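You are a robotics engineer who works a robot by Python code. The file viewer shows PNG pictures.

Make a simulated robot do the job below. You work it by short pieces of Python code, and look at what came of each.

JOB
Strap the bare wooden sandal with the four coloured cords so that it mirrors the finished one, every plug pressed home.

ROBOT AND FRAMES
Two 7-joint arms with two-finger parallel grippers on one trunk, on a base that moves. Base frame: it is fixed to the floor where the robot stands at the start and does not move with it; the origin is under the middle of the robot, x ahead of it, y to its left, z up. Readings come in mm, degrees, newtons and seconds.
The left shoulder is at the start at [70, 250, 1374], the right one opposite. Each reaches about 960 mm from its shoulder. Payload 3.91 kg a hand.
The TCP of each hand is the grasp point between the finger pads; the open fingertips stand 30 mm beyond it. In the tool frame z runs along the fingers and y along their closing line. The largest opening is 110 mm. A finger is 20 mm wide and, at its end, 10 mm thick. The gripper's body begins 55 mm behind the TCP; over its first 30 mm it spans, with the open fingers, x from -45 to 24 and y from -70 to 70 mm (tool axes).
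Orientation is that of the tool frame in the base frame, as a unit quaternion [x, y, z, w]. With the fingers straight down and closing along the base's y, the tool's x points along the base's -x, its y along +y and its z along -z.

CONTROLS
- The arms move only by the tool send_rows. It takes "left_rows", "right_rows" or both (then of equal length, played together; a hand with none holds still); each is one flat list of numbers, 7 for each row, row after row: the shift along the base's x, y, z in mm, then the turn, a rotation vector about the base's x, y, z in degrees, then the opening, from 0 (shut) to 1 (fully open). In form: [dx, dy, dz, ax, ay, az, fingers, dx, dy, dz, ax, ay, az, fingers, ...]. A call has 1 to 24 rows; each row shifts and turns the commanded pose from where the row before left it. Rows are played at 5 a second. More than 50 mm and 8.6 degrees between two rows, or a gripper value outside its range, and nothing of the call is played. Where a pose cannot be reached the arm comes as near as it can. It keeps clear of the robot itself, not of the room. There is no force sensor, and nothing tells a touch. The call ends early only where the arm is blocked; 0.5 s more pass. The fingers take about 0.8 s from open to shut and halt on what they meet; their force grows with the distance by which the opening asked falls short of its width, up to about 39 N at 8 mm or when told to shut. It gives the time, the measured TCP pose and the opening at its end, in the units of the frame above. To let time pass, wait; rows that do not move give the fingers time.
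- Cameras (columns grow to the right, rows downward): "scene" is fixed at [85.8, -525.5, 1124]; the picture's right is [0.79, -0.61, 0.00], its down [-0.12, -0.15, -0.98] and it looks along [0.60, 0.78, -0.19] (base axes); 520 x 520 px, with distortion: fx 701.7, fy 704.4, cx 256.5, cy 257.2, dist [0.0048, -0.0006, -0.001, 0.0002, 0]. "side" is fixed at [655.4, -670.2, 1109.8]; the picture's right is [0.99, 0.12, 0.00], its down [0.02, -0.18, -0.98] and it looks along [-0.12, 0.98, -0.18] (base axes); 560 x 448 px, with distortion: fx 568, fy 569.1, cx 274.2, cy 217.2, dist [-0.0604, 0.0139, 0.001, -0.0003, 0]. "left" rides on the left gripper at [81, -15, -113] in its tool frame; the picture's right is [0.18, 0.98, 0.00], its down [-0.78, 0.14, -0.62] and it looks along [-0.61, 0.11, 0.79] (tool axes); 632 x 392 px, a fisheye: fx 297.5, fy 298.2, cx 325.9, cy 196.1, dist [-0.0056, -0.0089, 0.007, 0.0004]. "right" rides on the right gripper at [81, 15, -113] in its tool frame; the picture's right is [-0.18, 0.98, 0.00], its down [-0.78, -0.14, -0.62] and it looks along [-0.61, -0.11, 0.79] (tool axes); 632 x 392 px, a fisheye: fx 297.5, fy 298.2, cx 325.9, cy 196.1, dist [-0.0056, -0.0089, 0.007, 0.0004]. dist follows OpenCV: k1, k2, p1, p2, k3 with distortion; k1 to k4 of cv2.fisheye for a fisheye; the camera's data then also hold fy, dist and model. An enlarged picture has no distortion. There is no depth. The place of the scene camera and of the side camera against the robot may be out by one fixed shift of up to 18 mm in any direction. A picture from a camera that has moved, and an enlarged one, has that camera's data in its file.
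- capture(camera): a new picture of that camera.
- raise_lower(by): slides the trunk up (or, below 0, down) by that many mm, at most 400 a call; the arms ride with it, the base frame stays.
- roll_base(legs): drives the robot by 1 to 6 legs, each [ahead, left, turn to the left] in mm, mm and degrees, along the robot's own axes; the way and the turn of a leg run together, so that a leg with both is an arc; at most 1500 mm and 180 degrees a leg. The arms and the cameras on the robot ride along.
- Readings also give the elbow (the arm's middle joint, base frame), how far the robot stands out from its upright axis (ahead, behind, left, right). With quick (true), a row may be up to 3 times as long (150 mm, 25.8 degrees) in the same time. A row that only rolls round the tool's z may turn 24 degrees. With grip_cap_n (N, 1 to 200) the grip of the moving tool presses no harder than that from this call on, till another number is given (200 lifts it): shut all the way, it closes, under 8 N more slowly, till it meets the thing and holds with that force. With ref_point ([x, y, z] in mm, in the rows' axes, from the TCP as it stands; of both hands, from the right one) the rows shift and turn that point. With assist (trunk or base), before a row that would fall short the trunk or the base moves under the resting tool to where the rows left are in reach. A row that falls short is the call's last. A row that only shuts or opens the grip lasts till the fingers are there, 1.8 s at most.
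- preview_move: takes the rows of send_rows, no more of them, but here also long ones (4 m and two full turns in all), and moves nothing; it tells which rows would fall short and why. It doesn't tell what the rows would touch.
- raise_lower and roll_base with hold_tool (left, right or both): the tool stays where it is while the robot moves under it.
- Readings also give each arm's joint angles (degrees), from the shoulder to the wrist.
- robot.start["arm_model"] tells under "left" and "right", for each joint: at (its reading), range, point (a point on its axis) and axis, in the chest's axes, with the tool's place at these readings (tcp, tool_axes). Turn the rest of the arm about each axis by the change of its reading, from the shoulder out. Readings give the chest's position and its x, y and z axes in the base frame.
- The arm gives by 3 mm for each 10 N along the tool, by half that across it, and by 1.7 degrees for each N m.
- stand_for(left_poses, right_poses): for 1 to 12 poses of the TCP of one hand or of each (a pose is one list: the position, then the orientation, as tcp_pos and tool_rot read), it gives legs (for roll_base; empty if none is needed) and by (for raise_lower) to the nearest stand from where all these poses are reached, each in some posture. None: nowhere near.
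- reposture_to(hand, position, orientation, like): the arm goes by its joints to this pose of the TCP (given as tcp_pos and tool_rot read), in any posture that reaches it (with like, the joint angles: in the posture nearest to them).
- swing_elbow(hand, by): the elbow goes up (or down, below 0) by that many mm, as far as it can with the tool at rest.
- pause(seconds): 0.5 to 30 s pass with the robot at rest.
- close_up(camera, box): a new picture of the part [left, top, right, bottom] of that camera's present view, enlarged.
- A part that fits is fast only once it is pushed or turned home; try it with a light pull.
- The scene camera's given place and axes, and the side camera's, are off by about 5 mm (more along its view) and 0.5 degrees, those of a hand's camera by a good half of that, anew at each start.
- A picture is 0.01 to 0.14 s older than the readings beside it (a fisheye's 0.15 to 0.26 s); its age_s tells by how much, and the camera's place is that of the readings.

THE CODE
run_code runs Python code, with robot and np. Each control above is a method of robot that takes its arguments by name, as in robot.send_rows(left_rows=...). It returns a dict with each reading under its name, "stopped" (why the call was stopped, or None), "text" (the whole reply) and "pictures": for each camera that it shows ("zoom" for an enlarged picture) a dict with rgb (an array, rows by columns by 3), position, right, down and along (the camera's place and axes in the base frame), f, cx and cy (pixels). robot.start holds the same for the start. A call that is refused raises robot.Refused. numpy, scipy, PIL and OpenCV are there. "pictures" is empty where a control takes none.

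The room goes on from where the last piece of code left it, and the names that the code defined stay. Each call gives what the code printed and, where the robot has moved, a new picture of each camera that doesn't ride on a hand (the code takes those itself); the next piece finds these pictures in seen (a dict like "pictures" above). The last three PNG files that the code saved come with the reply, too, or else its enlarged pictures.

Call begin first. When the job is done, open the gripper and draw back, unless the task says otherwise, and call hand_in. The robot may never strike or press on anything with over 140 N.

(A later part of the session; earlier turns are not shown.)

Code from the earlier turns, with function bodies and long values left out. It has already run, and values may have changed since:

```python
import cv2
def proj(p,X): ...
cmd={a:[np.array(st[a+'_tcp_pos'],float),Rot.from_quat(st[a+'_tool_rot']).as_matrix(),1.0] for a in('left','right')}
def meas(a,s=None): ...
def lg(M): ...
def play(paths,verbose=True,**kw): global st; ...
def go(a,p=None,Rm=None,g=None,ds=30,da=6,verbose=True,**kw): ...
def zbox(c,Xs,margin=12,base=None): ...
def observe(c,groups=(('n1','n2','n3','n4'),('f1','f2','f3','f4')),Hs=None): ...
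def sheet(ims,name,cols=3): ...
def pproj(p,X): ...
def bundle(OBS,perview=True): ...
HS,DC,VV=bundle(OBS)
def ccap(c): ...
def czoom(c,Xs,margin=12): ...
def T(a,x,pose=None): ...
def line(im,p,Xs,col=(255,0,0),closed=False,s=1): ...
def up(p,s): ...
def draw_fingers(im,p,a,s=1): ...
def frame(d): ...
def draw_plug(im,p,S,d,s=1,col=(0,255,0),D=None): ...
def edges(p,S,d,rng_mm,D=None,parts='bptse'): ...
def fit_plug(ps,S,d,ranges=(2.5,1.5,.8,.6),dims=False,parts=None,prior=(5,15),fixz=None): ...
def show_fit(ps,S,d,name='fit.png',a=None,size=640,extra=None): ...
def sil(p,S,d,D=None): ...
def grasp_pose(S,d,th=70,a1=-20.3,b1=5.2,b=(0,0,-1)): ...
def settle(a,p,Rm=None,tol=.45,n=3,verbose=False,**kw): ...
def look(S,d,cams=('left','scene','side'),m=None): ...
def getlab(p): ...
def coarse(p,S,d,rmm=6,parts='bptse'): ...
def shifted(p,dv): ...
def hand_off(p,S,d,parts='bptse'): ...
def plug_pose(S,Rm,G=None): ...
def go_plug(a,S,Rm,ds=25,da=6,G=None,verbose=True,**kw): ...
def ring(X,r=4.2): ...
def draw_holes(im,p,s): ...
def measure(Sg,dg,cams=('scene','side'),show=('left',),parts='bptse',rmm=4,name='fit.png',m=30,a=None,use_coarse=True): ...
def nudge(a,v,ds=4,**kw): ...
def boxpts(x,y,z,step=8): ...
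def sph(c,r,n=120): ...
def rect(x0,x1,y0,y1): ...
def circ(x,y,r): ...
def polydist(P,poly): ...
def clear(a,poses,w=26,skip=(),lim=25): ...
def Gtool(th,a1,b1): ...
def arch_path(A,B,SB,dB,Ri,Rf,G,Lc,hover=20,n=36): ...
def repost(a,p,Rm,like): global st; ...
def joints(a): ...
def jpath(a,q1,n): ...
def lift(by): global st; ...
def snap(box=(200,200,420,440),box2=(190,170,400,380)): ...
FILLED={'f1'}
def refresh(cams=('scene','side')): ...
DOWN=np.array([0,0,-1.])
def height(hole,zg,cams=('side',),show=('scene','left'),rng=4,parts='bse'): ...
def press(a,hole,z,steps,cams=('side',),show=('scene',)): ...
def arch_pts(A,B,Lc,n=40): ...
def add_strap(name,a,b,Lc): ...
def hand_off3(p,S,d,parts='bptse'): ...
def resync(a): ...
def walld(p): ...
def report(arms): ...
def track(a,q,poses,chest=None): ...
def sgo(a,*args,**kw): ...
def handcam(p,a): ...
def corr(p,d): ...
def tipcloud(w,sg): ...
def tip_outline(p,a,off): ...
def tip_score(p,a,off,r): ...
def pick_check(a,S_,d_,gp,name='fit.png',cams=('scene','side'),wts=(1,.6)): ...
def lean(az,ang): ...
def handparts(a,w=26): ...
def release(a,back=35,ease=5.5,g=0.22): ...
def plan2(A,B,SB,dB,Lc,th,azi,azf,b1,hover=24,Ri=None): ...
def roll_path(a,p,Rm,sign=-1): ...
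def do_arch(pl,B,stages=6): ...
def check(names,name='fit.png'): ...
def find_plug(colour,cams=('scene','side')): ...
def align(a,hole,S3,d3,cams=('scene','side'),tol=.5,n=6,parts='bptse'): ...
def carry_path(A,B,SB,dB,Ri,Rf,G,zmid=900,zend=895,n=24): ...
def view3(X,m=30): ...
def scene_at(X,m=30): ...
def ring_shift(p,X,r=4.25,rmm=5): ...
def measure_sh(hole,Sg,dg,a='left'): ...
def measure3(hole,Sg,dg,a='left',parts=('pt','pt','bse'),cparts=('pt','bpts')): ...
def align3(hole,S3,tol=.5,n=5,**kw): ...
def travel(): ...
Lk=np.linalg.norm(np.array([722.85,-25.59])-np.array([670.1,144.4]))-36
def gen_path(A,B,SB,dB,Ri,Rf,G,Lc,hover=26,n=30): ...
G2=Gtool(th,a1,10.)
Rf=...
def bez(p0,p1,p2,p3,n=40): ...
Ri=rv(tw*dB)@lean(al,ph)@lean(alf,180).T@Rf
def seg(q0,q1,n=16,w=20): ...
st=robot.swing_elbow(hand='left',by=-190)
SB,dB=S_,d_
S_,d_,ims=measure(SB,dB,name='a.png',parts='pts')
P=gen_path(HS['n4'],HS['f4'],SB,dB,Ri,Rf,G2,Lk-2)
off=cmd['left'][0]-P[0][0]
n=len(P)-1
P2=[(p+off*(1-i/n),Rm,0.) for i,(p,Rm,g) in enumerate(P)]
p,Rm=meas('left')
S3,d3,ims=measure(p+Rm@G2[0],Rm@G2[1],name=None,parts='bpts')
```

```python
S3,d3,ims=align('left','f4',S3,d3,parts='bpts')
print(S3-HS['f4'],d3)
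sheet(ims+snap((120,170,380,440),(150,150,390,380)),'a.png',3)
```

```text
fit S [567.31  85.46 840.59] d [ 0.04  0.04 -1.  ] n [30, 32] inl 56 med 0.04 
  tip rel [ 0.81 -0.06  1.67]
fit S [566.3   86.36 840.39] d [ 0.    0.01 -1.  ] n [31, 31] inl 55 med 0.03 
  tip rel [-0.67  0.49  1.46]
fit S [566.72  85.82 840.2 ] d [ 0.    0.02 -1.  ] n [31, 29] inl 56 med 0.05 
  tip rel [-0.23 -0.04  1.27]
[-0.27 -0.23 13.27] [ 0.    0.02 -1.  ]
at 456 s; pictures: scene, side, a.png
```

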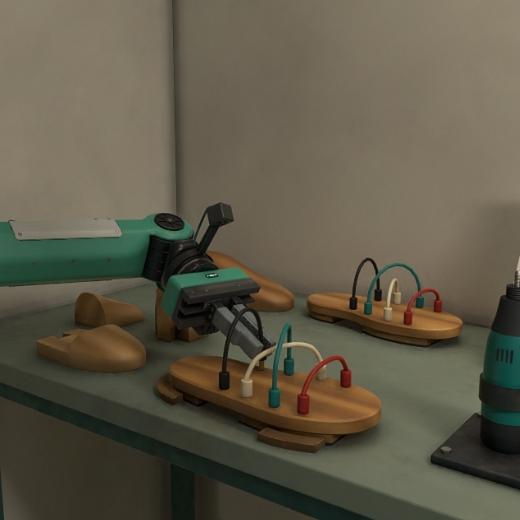

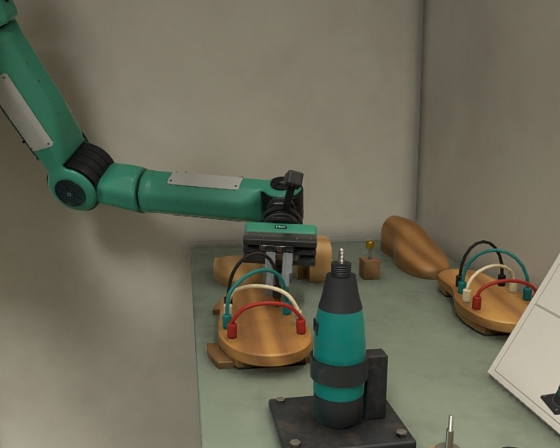

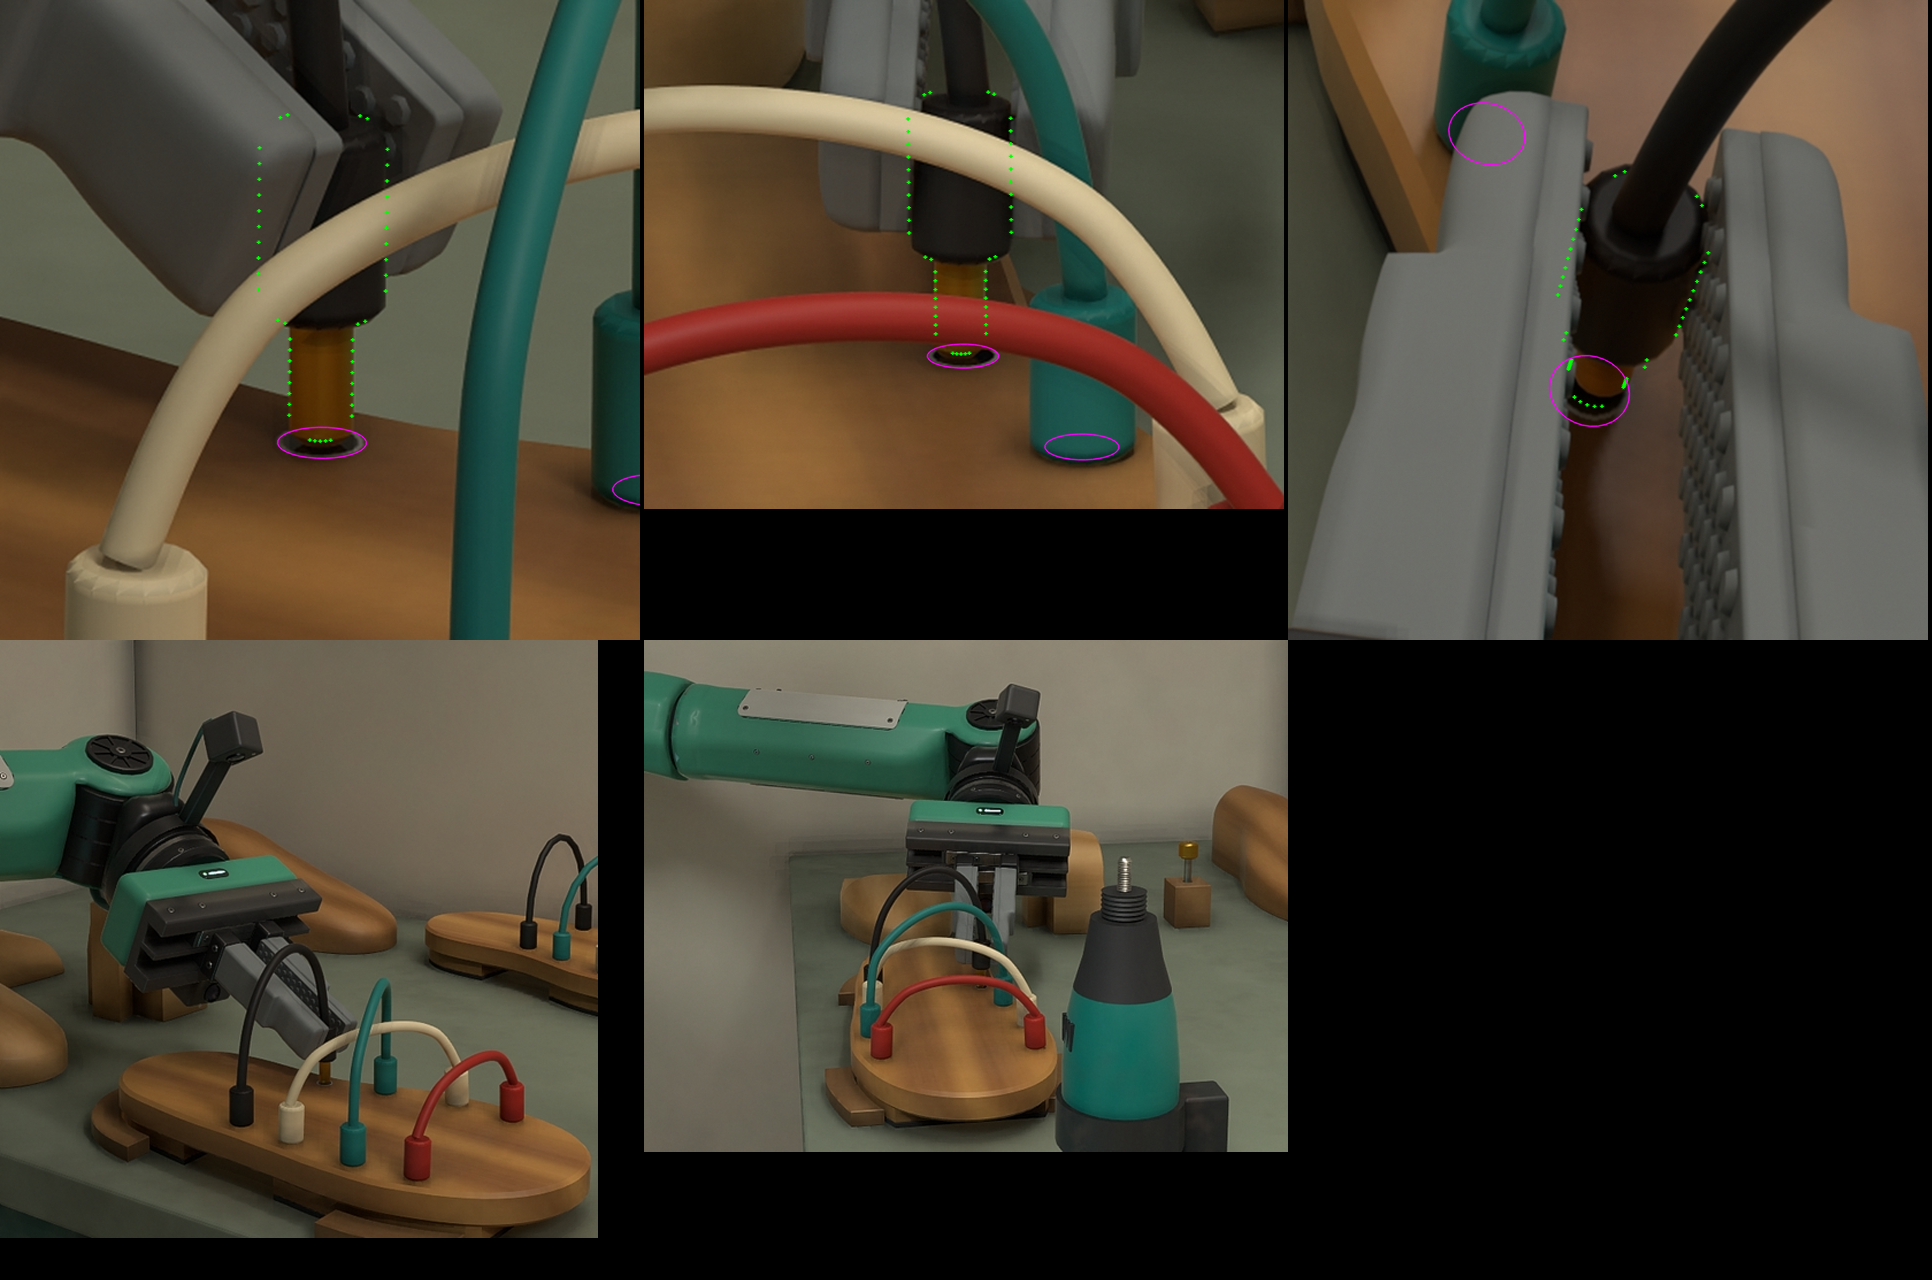

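```python
z,ims=press('left','f4',13.27,[4.5],cams=('scene','side'),show=('left',))
sheet(ims,'a.png',3)
```

```text
fit S [566.77  86.26 836.19] d [ 0.   -0.02 -1.  ] n [13] inl 12 med 0.04 
fit S [567.25  86.08 835.03] d [-0.04  0.09 -0.99] n [24] inl 21 med 0.07 
  pushed 4.5 went 4.59 rel [0.02 0.11 8.68] lag [0.06 1.23 0.49] w 9.9
at 457 s; pictures: scene, side, a.png
```

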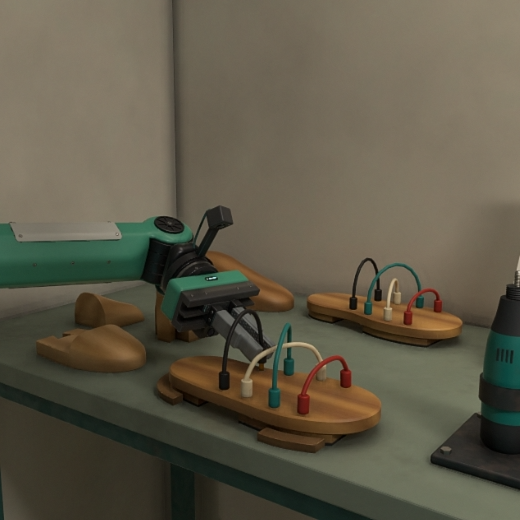

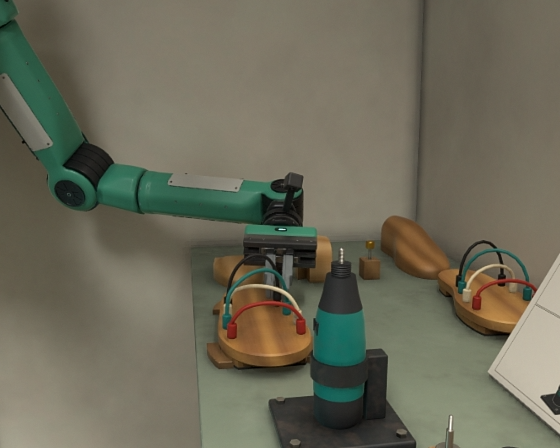

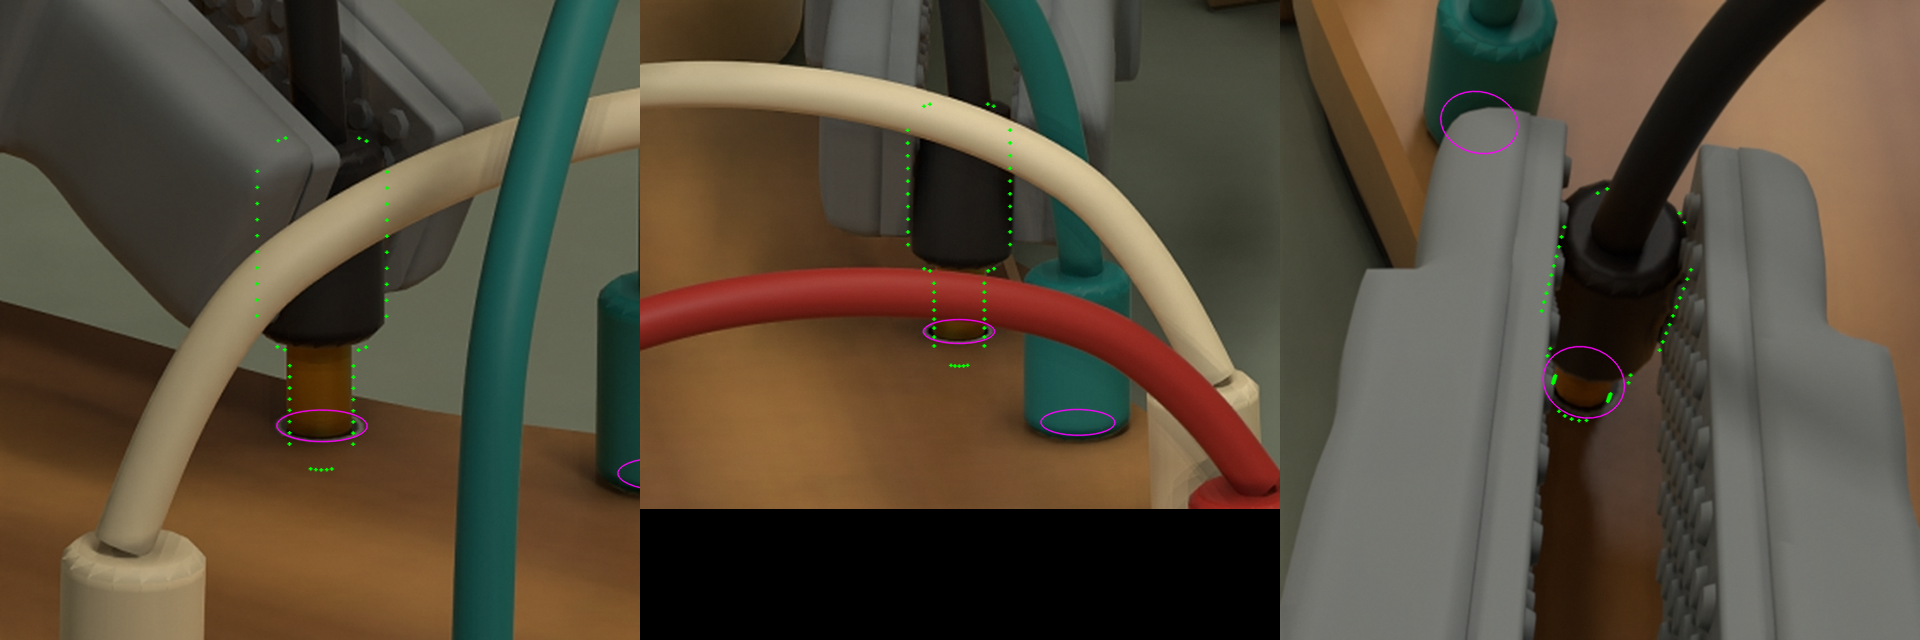

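```python
z,ims=press('left','f4',9.1,[5,4,3],cams=('scene',),show=('side','left'))
sheet(ims+snap((120,170,380,440),(150,150,390,380)),'a.png',3)
```

```text
fit S [566.7   86.27 831.09] d [-0.   -0.01 -1.  ] n [15] inl 11 med 0.12 
  pushed 5 went 4.94 rel [-0.28  0.22  4.16] lag [0.16 0.73 1.89] w 9.9
fit S [566.73  86.22 831.47] d [-0.01  0.   -1.  ] n [19] inl 14 med 0.1 
  pushed 4 went -0.37 rel [-0.24  0.19  4.53] lag [0.16 1.53 5.49] w 9.9
fit S [566.77  86.26 826.34] d [ 0.01 -0.02 -1.  ] n [20] inl 19 med 0.07 
  pushed 3 went 5.11 rel [-0.24  0.18 -0.59] lag [-0.84  1.53  4.59] w 9.9
at 459 s; pictures: scene, side, a.png
```

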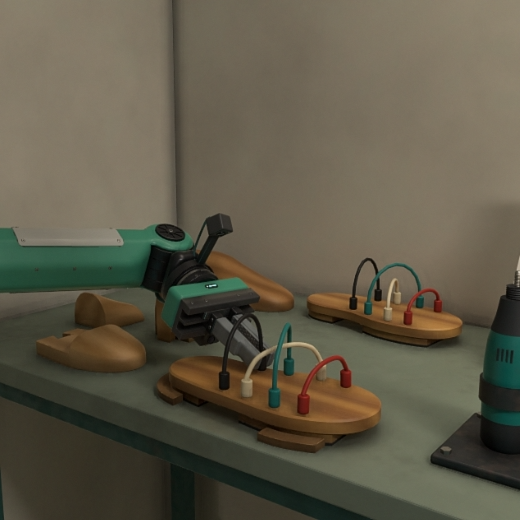

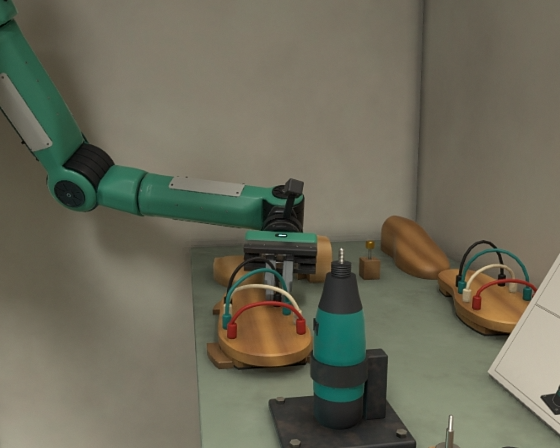

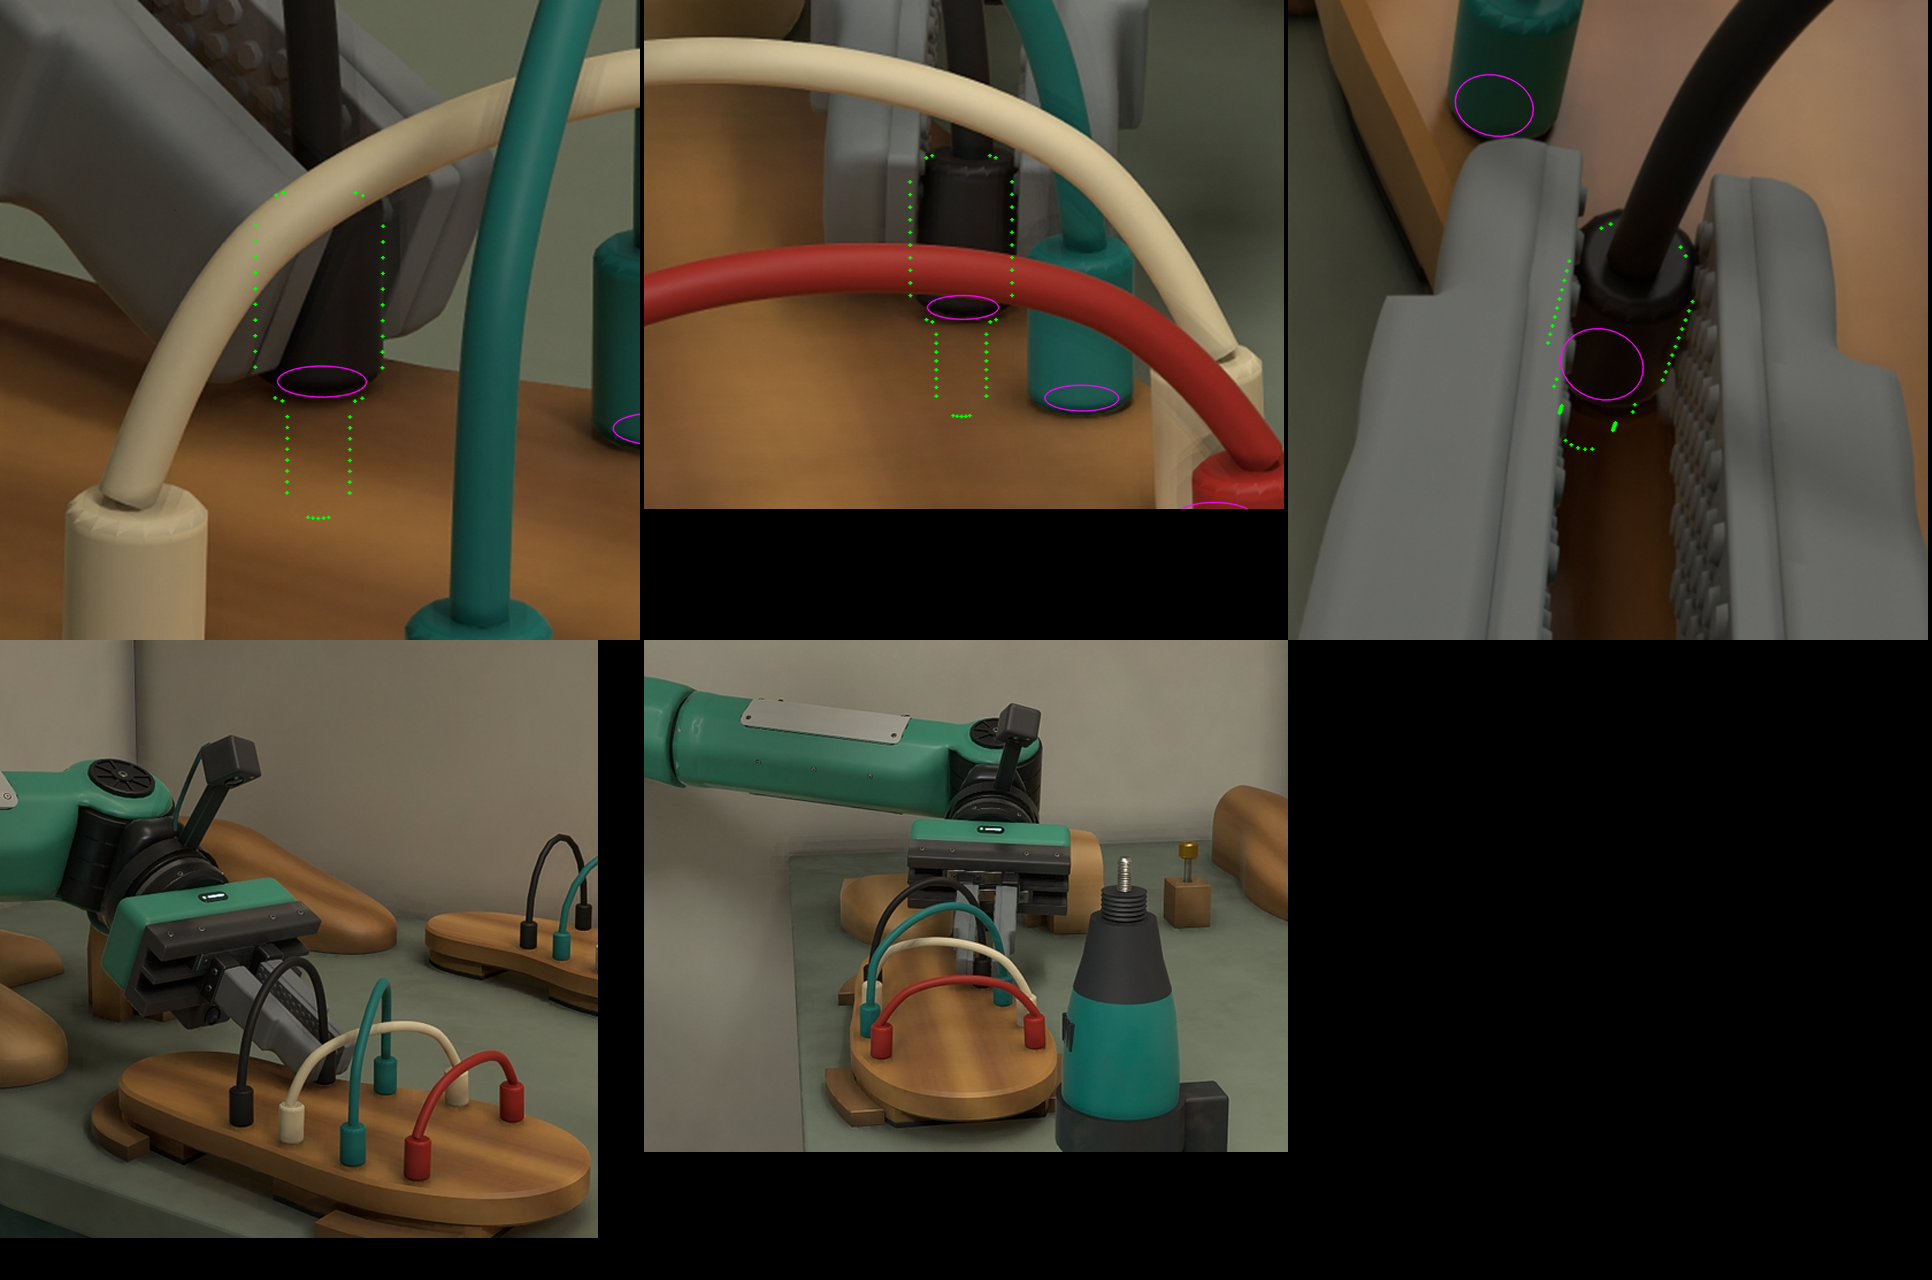

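```python
def crop():
    return look(HS['f4']+[0,0,7],DOWN,cams=('scene','side'),m=22)
A=crop()
z,ims=press('left','f4',0.3,[1.5,1.5],cams=('scene','side'),show=())
B=crop()
sheet([up(p,640/p['rgb'].shape[1]) for p in A+B]+ims,'a.png',2)
```

```text
fit S [566.73  86.24 826.4 ] d [ 0.01 -0.01 -1.  ] n [20] inl 18 med 0.08 
fit S [567.3   86.07 830.9 ] d [-0.03 -0.05 -1.  ] n [26] inl 26 med 0.07 
  pushed 1.5 went -1.41 rel [0.03 0.12 1.71] lag [-0.84  1.43  5.89] w 9.9
fit S [566.8   86.23 826.39] d [ 0.02 -0.01 -1.  ] n [19] inl 16 med 0.07 
fit S [567.3   86.1  831.19] d [-0.04  0.01 -1.  ] n [27] inl 25 med 0.06 
  pushed 1.5 went -0.15 rel [0.06 0.1  1.86] lag [-0.74  1.53  7.29] w 9.9
at 460 s; pictures: scene, side, a.png
```

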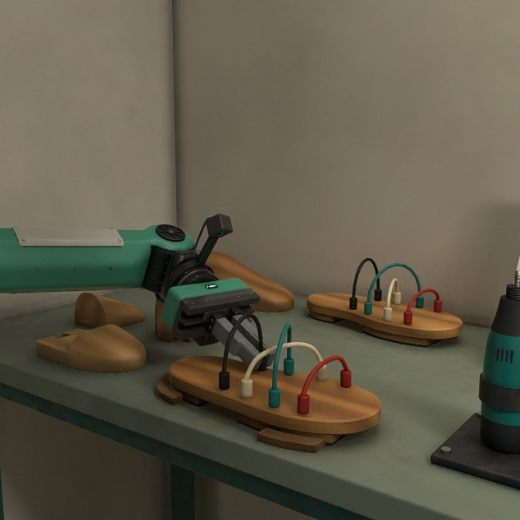

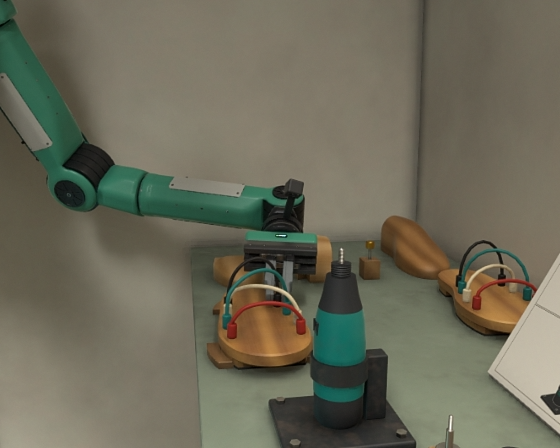

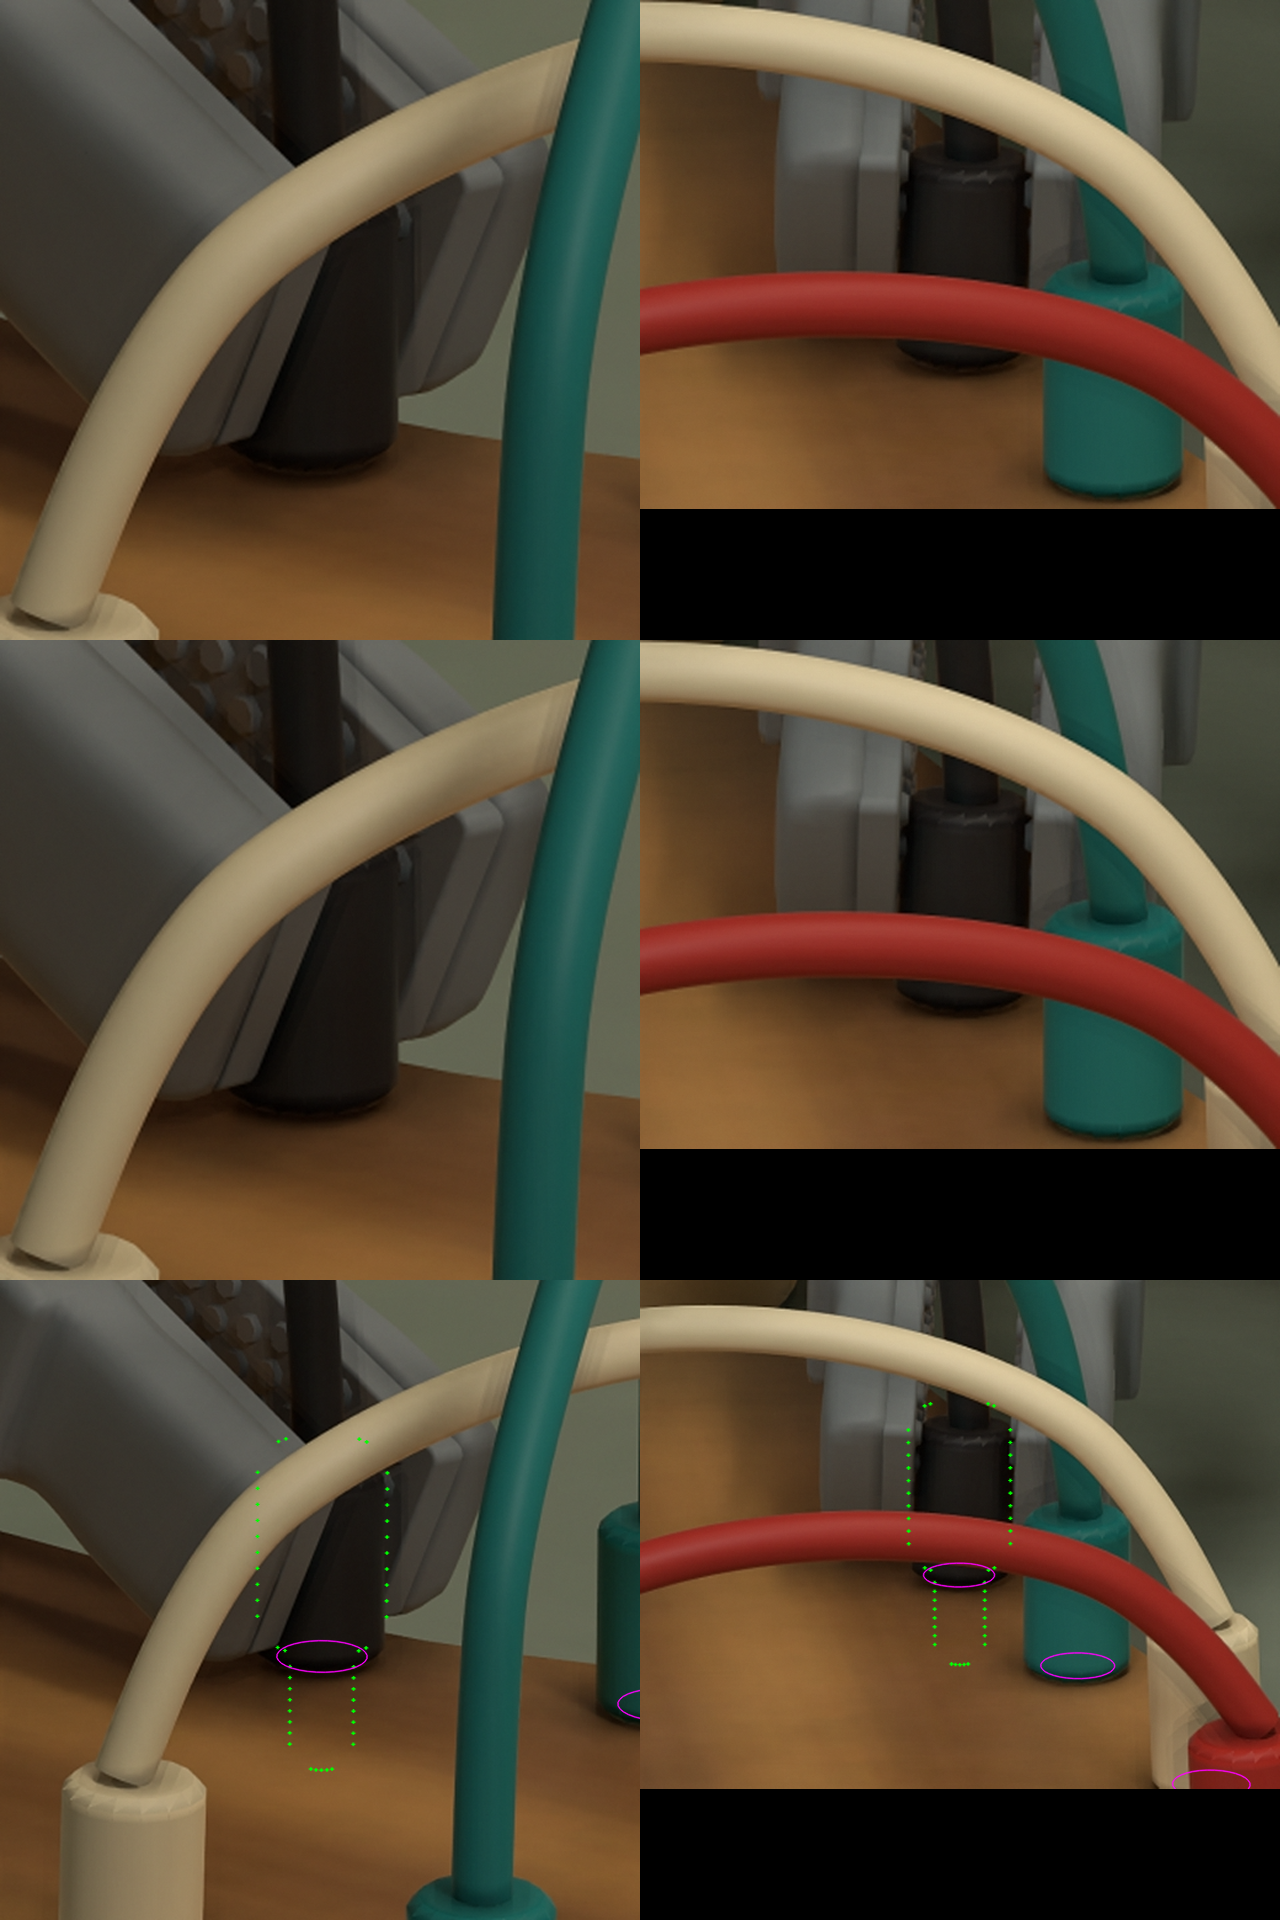

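```python
p,Rm,_=cmd['left']
clear('left',[(p+[0,0,8]-t*Rm[:,2],Rm) for t in (0,10,20,30)]+[(p+[0,0,8+h]-30*Rm[:,2],Rm) for h in (20,50,90)],22,skip=('cords','blackfree'),lim=30)
release('left',back=28,ease=6,g=0.2)
sgo('left',cmd['left'][0]+[0,0,70],ds=15)
FILLED.add('f4')
check(['f4','n4'],'a.png')
```

```text
clearances [(('tips', 'sandal'), (3.6, 0)), (('box', 'sandal'), (7.3, 0)), (('tips', 'f3'), (15.2, 0)), (('box', 'toe'), (15.8, 3)), (('fing', 'sandal'), (16.4, 0)), (('tips', 'teal'), (16.8, 0)), (('wrist', 'mid'), (17.2, 0)), (('box', 'cradle2'), (21.3, 0)), (('body', 'sandal'), (24.6, 0))]
left t 463.4 tcp [565.  132.8 866.1] err [ 0.65  0.54 -0.48] rot err [-0.04  0.09 -0.04] w 22.0 J [15, 29, -12, 74, 96, -83, 92] elb [181, 310, 989] wall 195
left t 464.8 tcp [565.4 130.2 936. ] err [ 1.05 -2.06 -0.58] rot err [-0.04  0.09 -0.04] w 22.0 J [16, 32, -10, 84, 98, -84, 102] elb [181, 330, 1002] wall 176
fit S [567.17  86.46 826.13] d [-0.02 -0.02 -1.  ] n [23, 18] inl 40 med 0.02 
f4 rel [ 0.18  0.41 -0.8 ]
fit S [499.96  66.59 826.75] d [-0.02 -0.02 -1.  ] n [28, 21] inl 48 med 0.04 
n4 rel [-0.16 -0.07 -0.18]
at 465 s; pictures: scene, side, a.png
```

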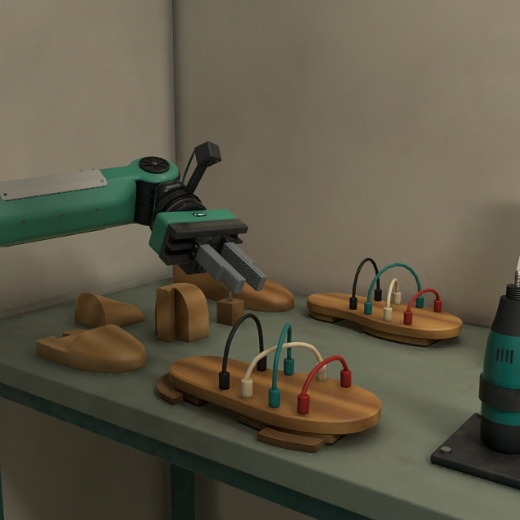

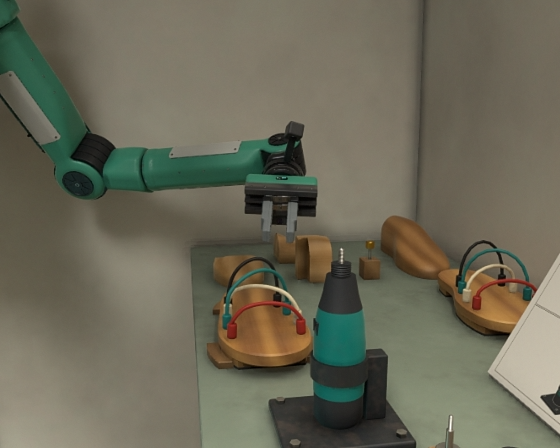

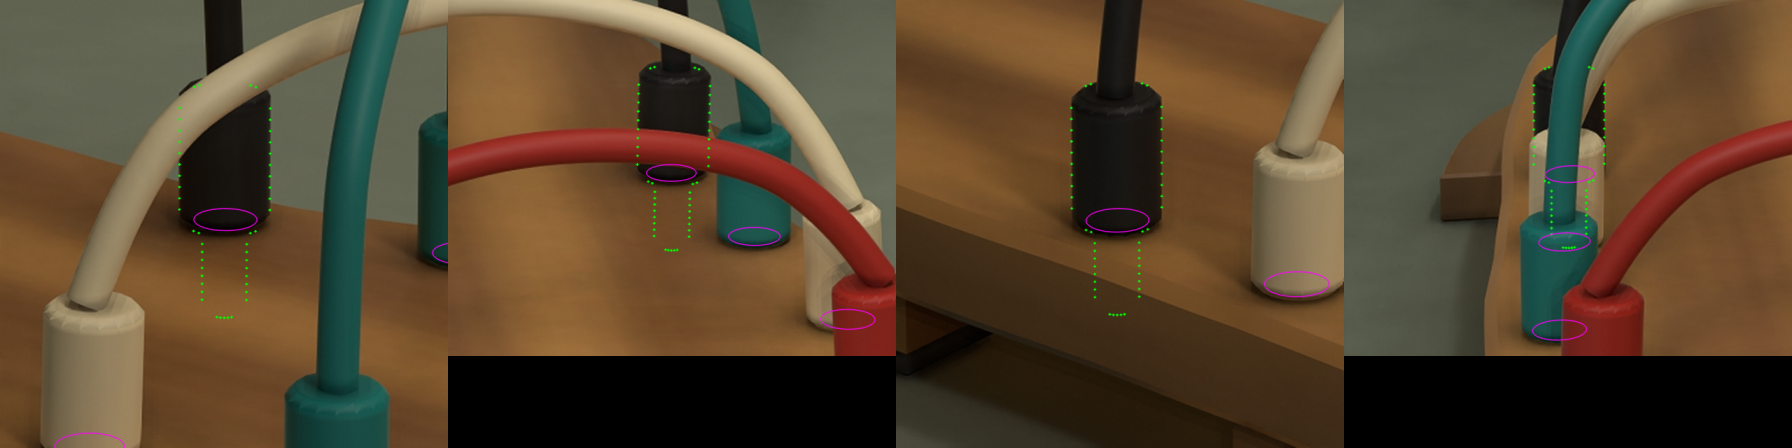

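```python
sgo('left',cmd['left'][0]+[10,-10,110],g=1.0,ds=20)
ims=[]
for n in ['n1','n2','n3','n4','f1','f2','f3','f4']:
    S3,d3,i2=measure(HS[n],DOWN,parts='be',show=(),name=None,use_coarse=False); print(n,'rel',S3-HS[n])
    ims+=[cv2.resize(i,None,fx=.7,fy=.7,interpolation=cv2.INTER_AREA) for i in i2]
sheet(ims,'a.png',4)
```

```text
left t 466.4 tcp [ 574.5  124.7 1048.8] err [0.15 2.44 2.22] rot err [-0.04 -0.05  0.04] w 109.8 J [21, 35, -9, 94, 100, -86, 116] elb [209, 347, 1025] wall 167
fit S [525.55 -33.92 826.95] d [-0.04 -0.02 -1.  ] n [24, 24] inl 48 med 0.02 
n1 rel [0.39 0.16 0.01]
fit S [513.14  -3.72 826.82] d [-0. -0. -1.] n [24, 20] inl 43 med 0.04 
n2 rel [ 0.02 -0.02 -0.11]
fit S [506.21  34.69 826.85] d [-0.02  0.01 -1.  ] n [24, 23] inl 47 med 0.05 
n3 rel [ 0.29  0.25 -0.08]
fit S [499.95  66.58 826.75] d [-0.02 -0.02 -1.  ] n [24, 21] inl 45 med 0.04 
n4 rel [-0.17 -0.08 -0.18]
fit S [609.4   -9.48 827.  ] d [ 0.05  0.01 -1.  ] n [24, 24] inl 48 med 0.01 
f1 rel [-0.36  0.    0.06]
fit S [601.91  22.33 825.76] d [ 0.04 -0.01 -1.  ] n [20, 19] inl 36 med 0.04 
f2 rel [-0.37  0.11 -1.18]
fit S [584.    57.28 826.81] d [ 0.  0. -1.] n [24, 18] inl 41 med 0.02 
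f3 rel [-0.09  0.13 -0.12]
fit S [567.07  86.35 826.95] d [-0.03 -0.03 -1.  ] n [20, 17] inl 36 med 0.01 
f4 rel [0.09 0.3  0.02]
at 466 s; pictures: scene, side, a.png
```

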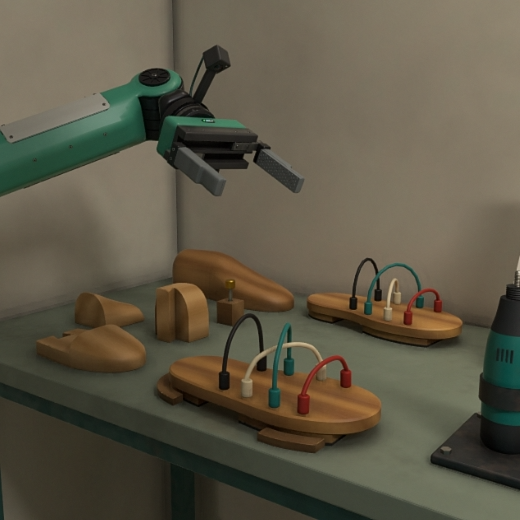

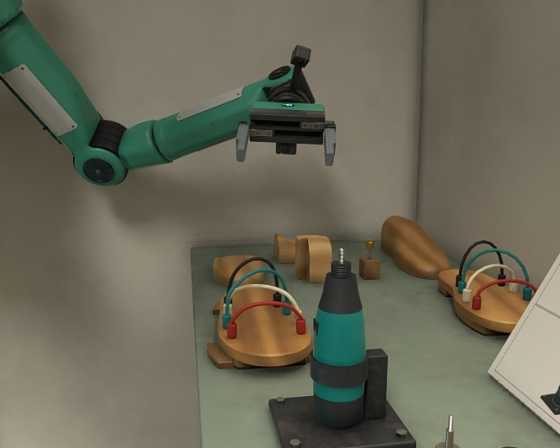

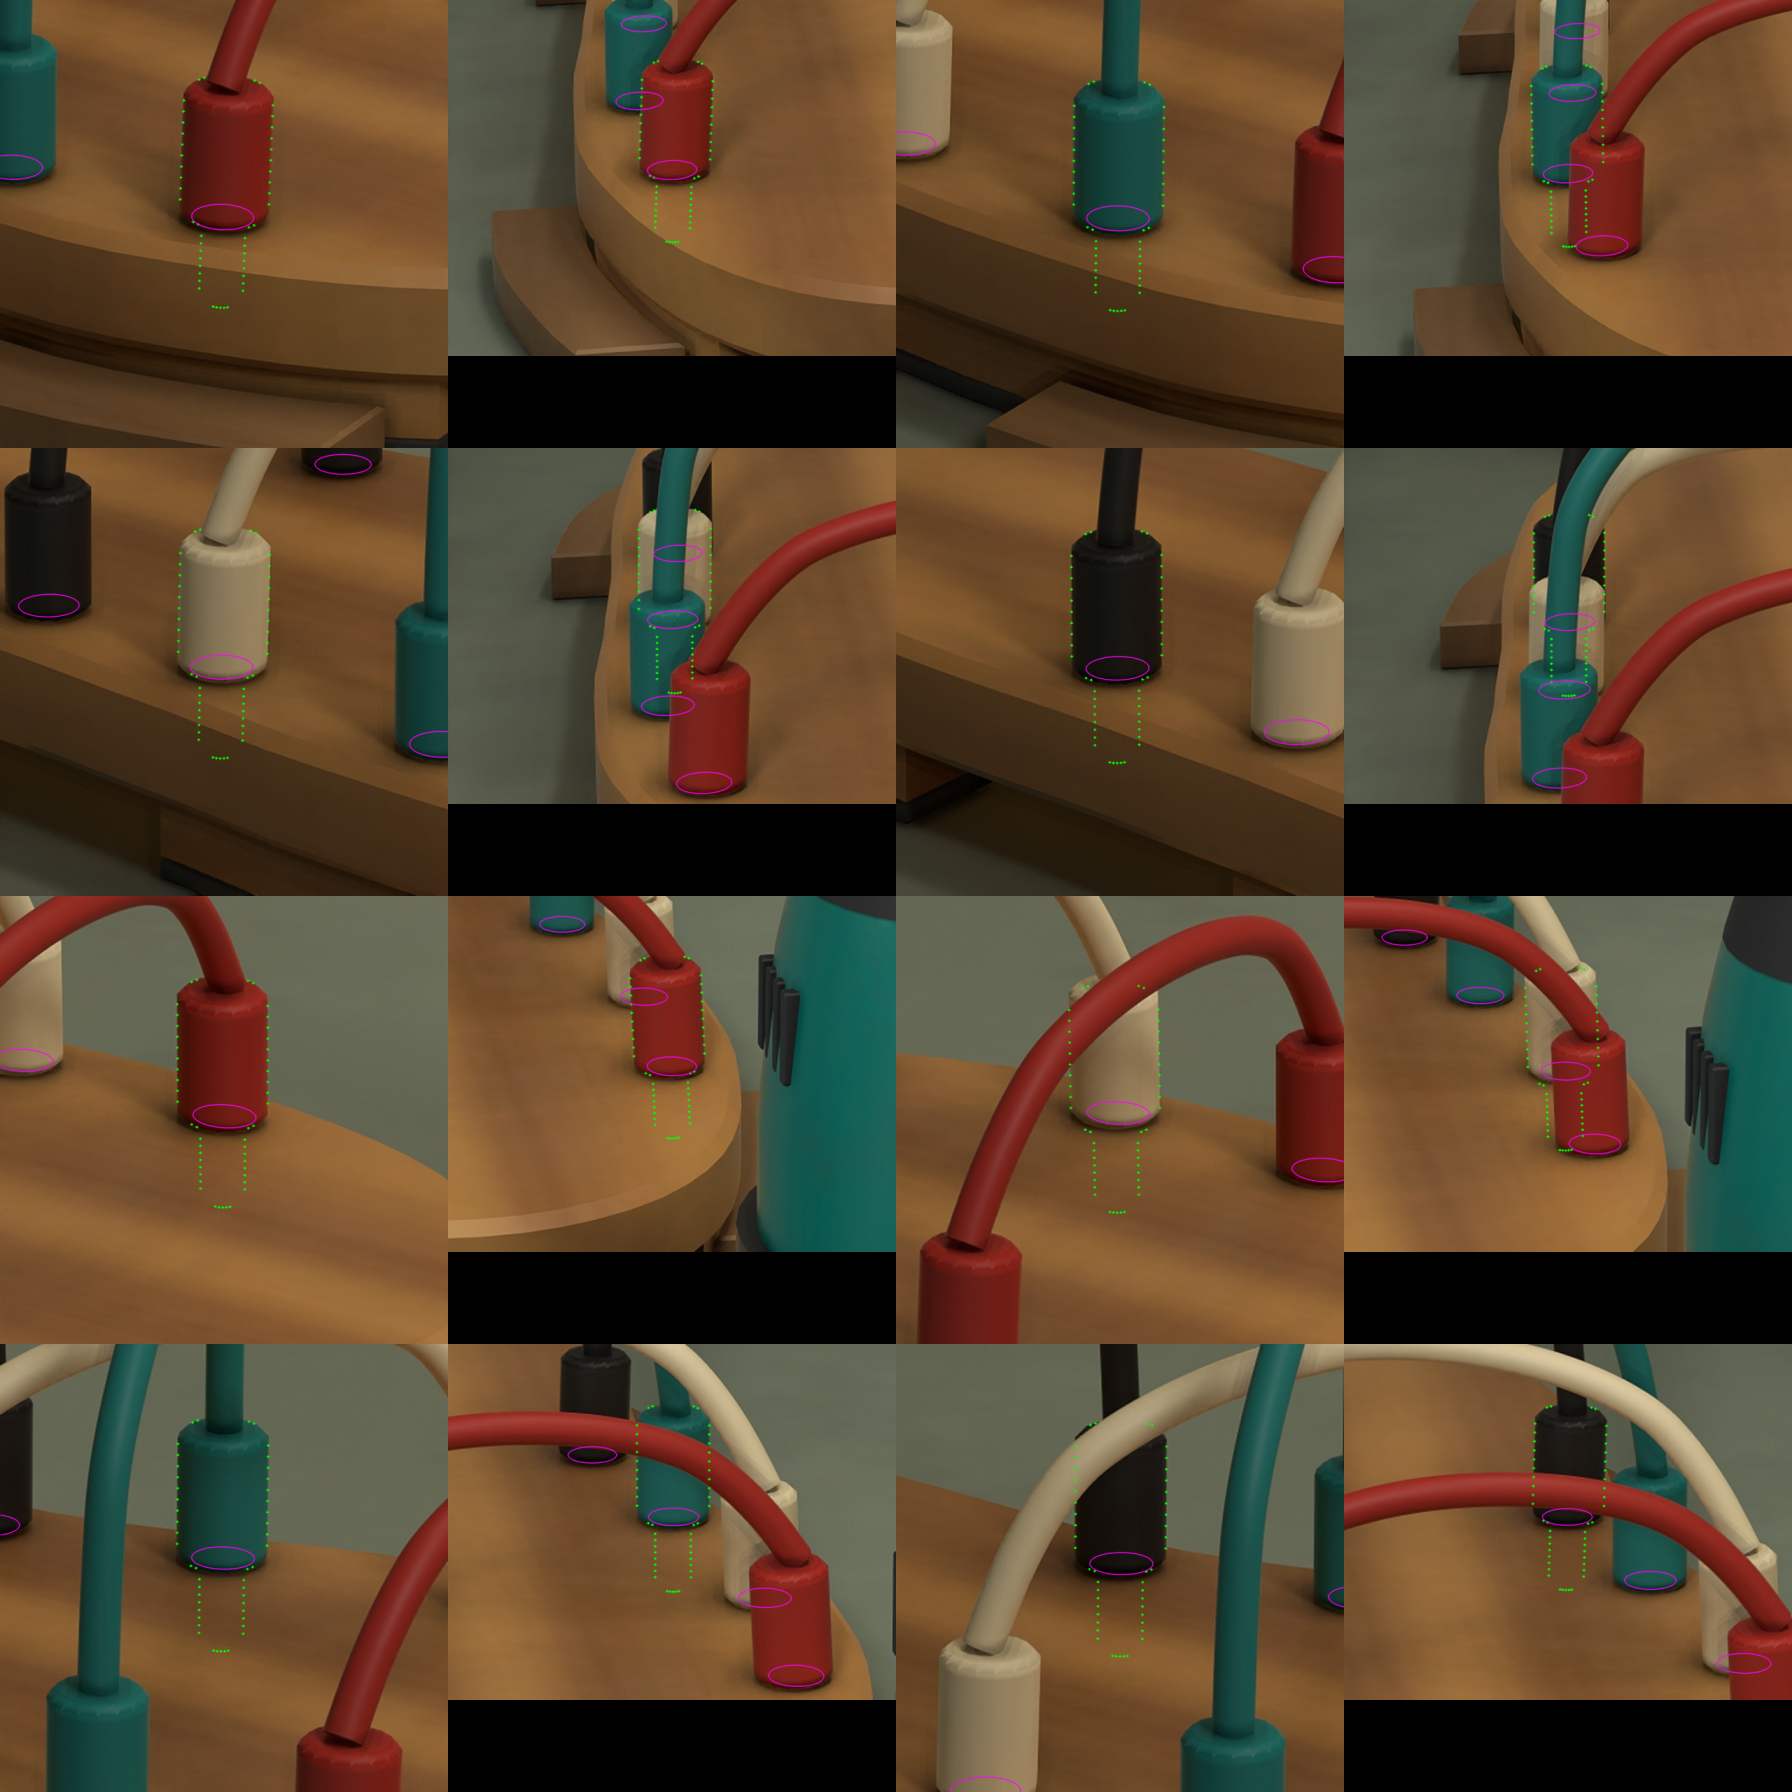

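```python
sgo('left',cmd['left'][0]+[-20,-30,110],ds=20)
robot.pause(seconds=5)
r=robot.capture(camera='right')['pictures']['right']
def bx(p,pts,m):
    uv=np.array([proj(p,np.array(x,float)) for x in pts]).reshape(-1,2); a=uv.min(0)-m; b=uv.max(0)+m
    return [int(max(0,a[0])),int(max(0,a[1])),int(min(632,b[0])),int(min(392,b[1]))]
ims=[cv2.resize(r['rgb'],None,fx=1,fy=1)]
try:
    b=bx(r,[(480,-80,827),(480,180,827),(960,40,827),(930,330,827)],12); print(b)
    ims.append(robot.close_up(camera='right',box=b)['pictures']['zoom']['rgb'])
except Exception as e: print(e)
ims+=[robot.close_up(camera='scene',box=[150,235,480,465])['pictures']['zoom']['rgb']]
sheet([cv2.resize(i,None,fx=1.4,fy=1.4,interpolation=cv2.INTER_CUBIC) for i in ims],'a.png',2)
now={c:robot.capture(camera=c)['pictures'][c]['rgb'] for c in('scene','side')}
sheet([robot.start['pictures']['scene']['rgb'],now['scene'],robot.start['pictures']['side']['rgb'],now['side']],'b.png',2)
```

```text
left t 468.0 tcp [ 555.    92.7 1158.3] err [0.65 0.44 1.72] rot err [-0.04 -0.05  0.04] w 109.8 J [27, 37, -9, 106, 102, -86, 132] elb [237, 360, 1047] wall 163
[440, 66, 567, 250]
at 473 s; pictures: scene, side, a.png, b.png
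```

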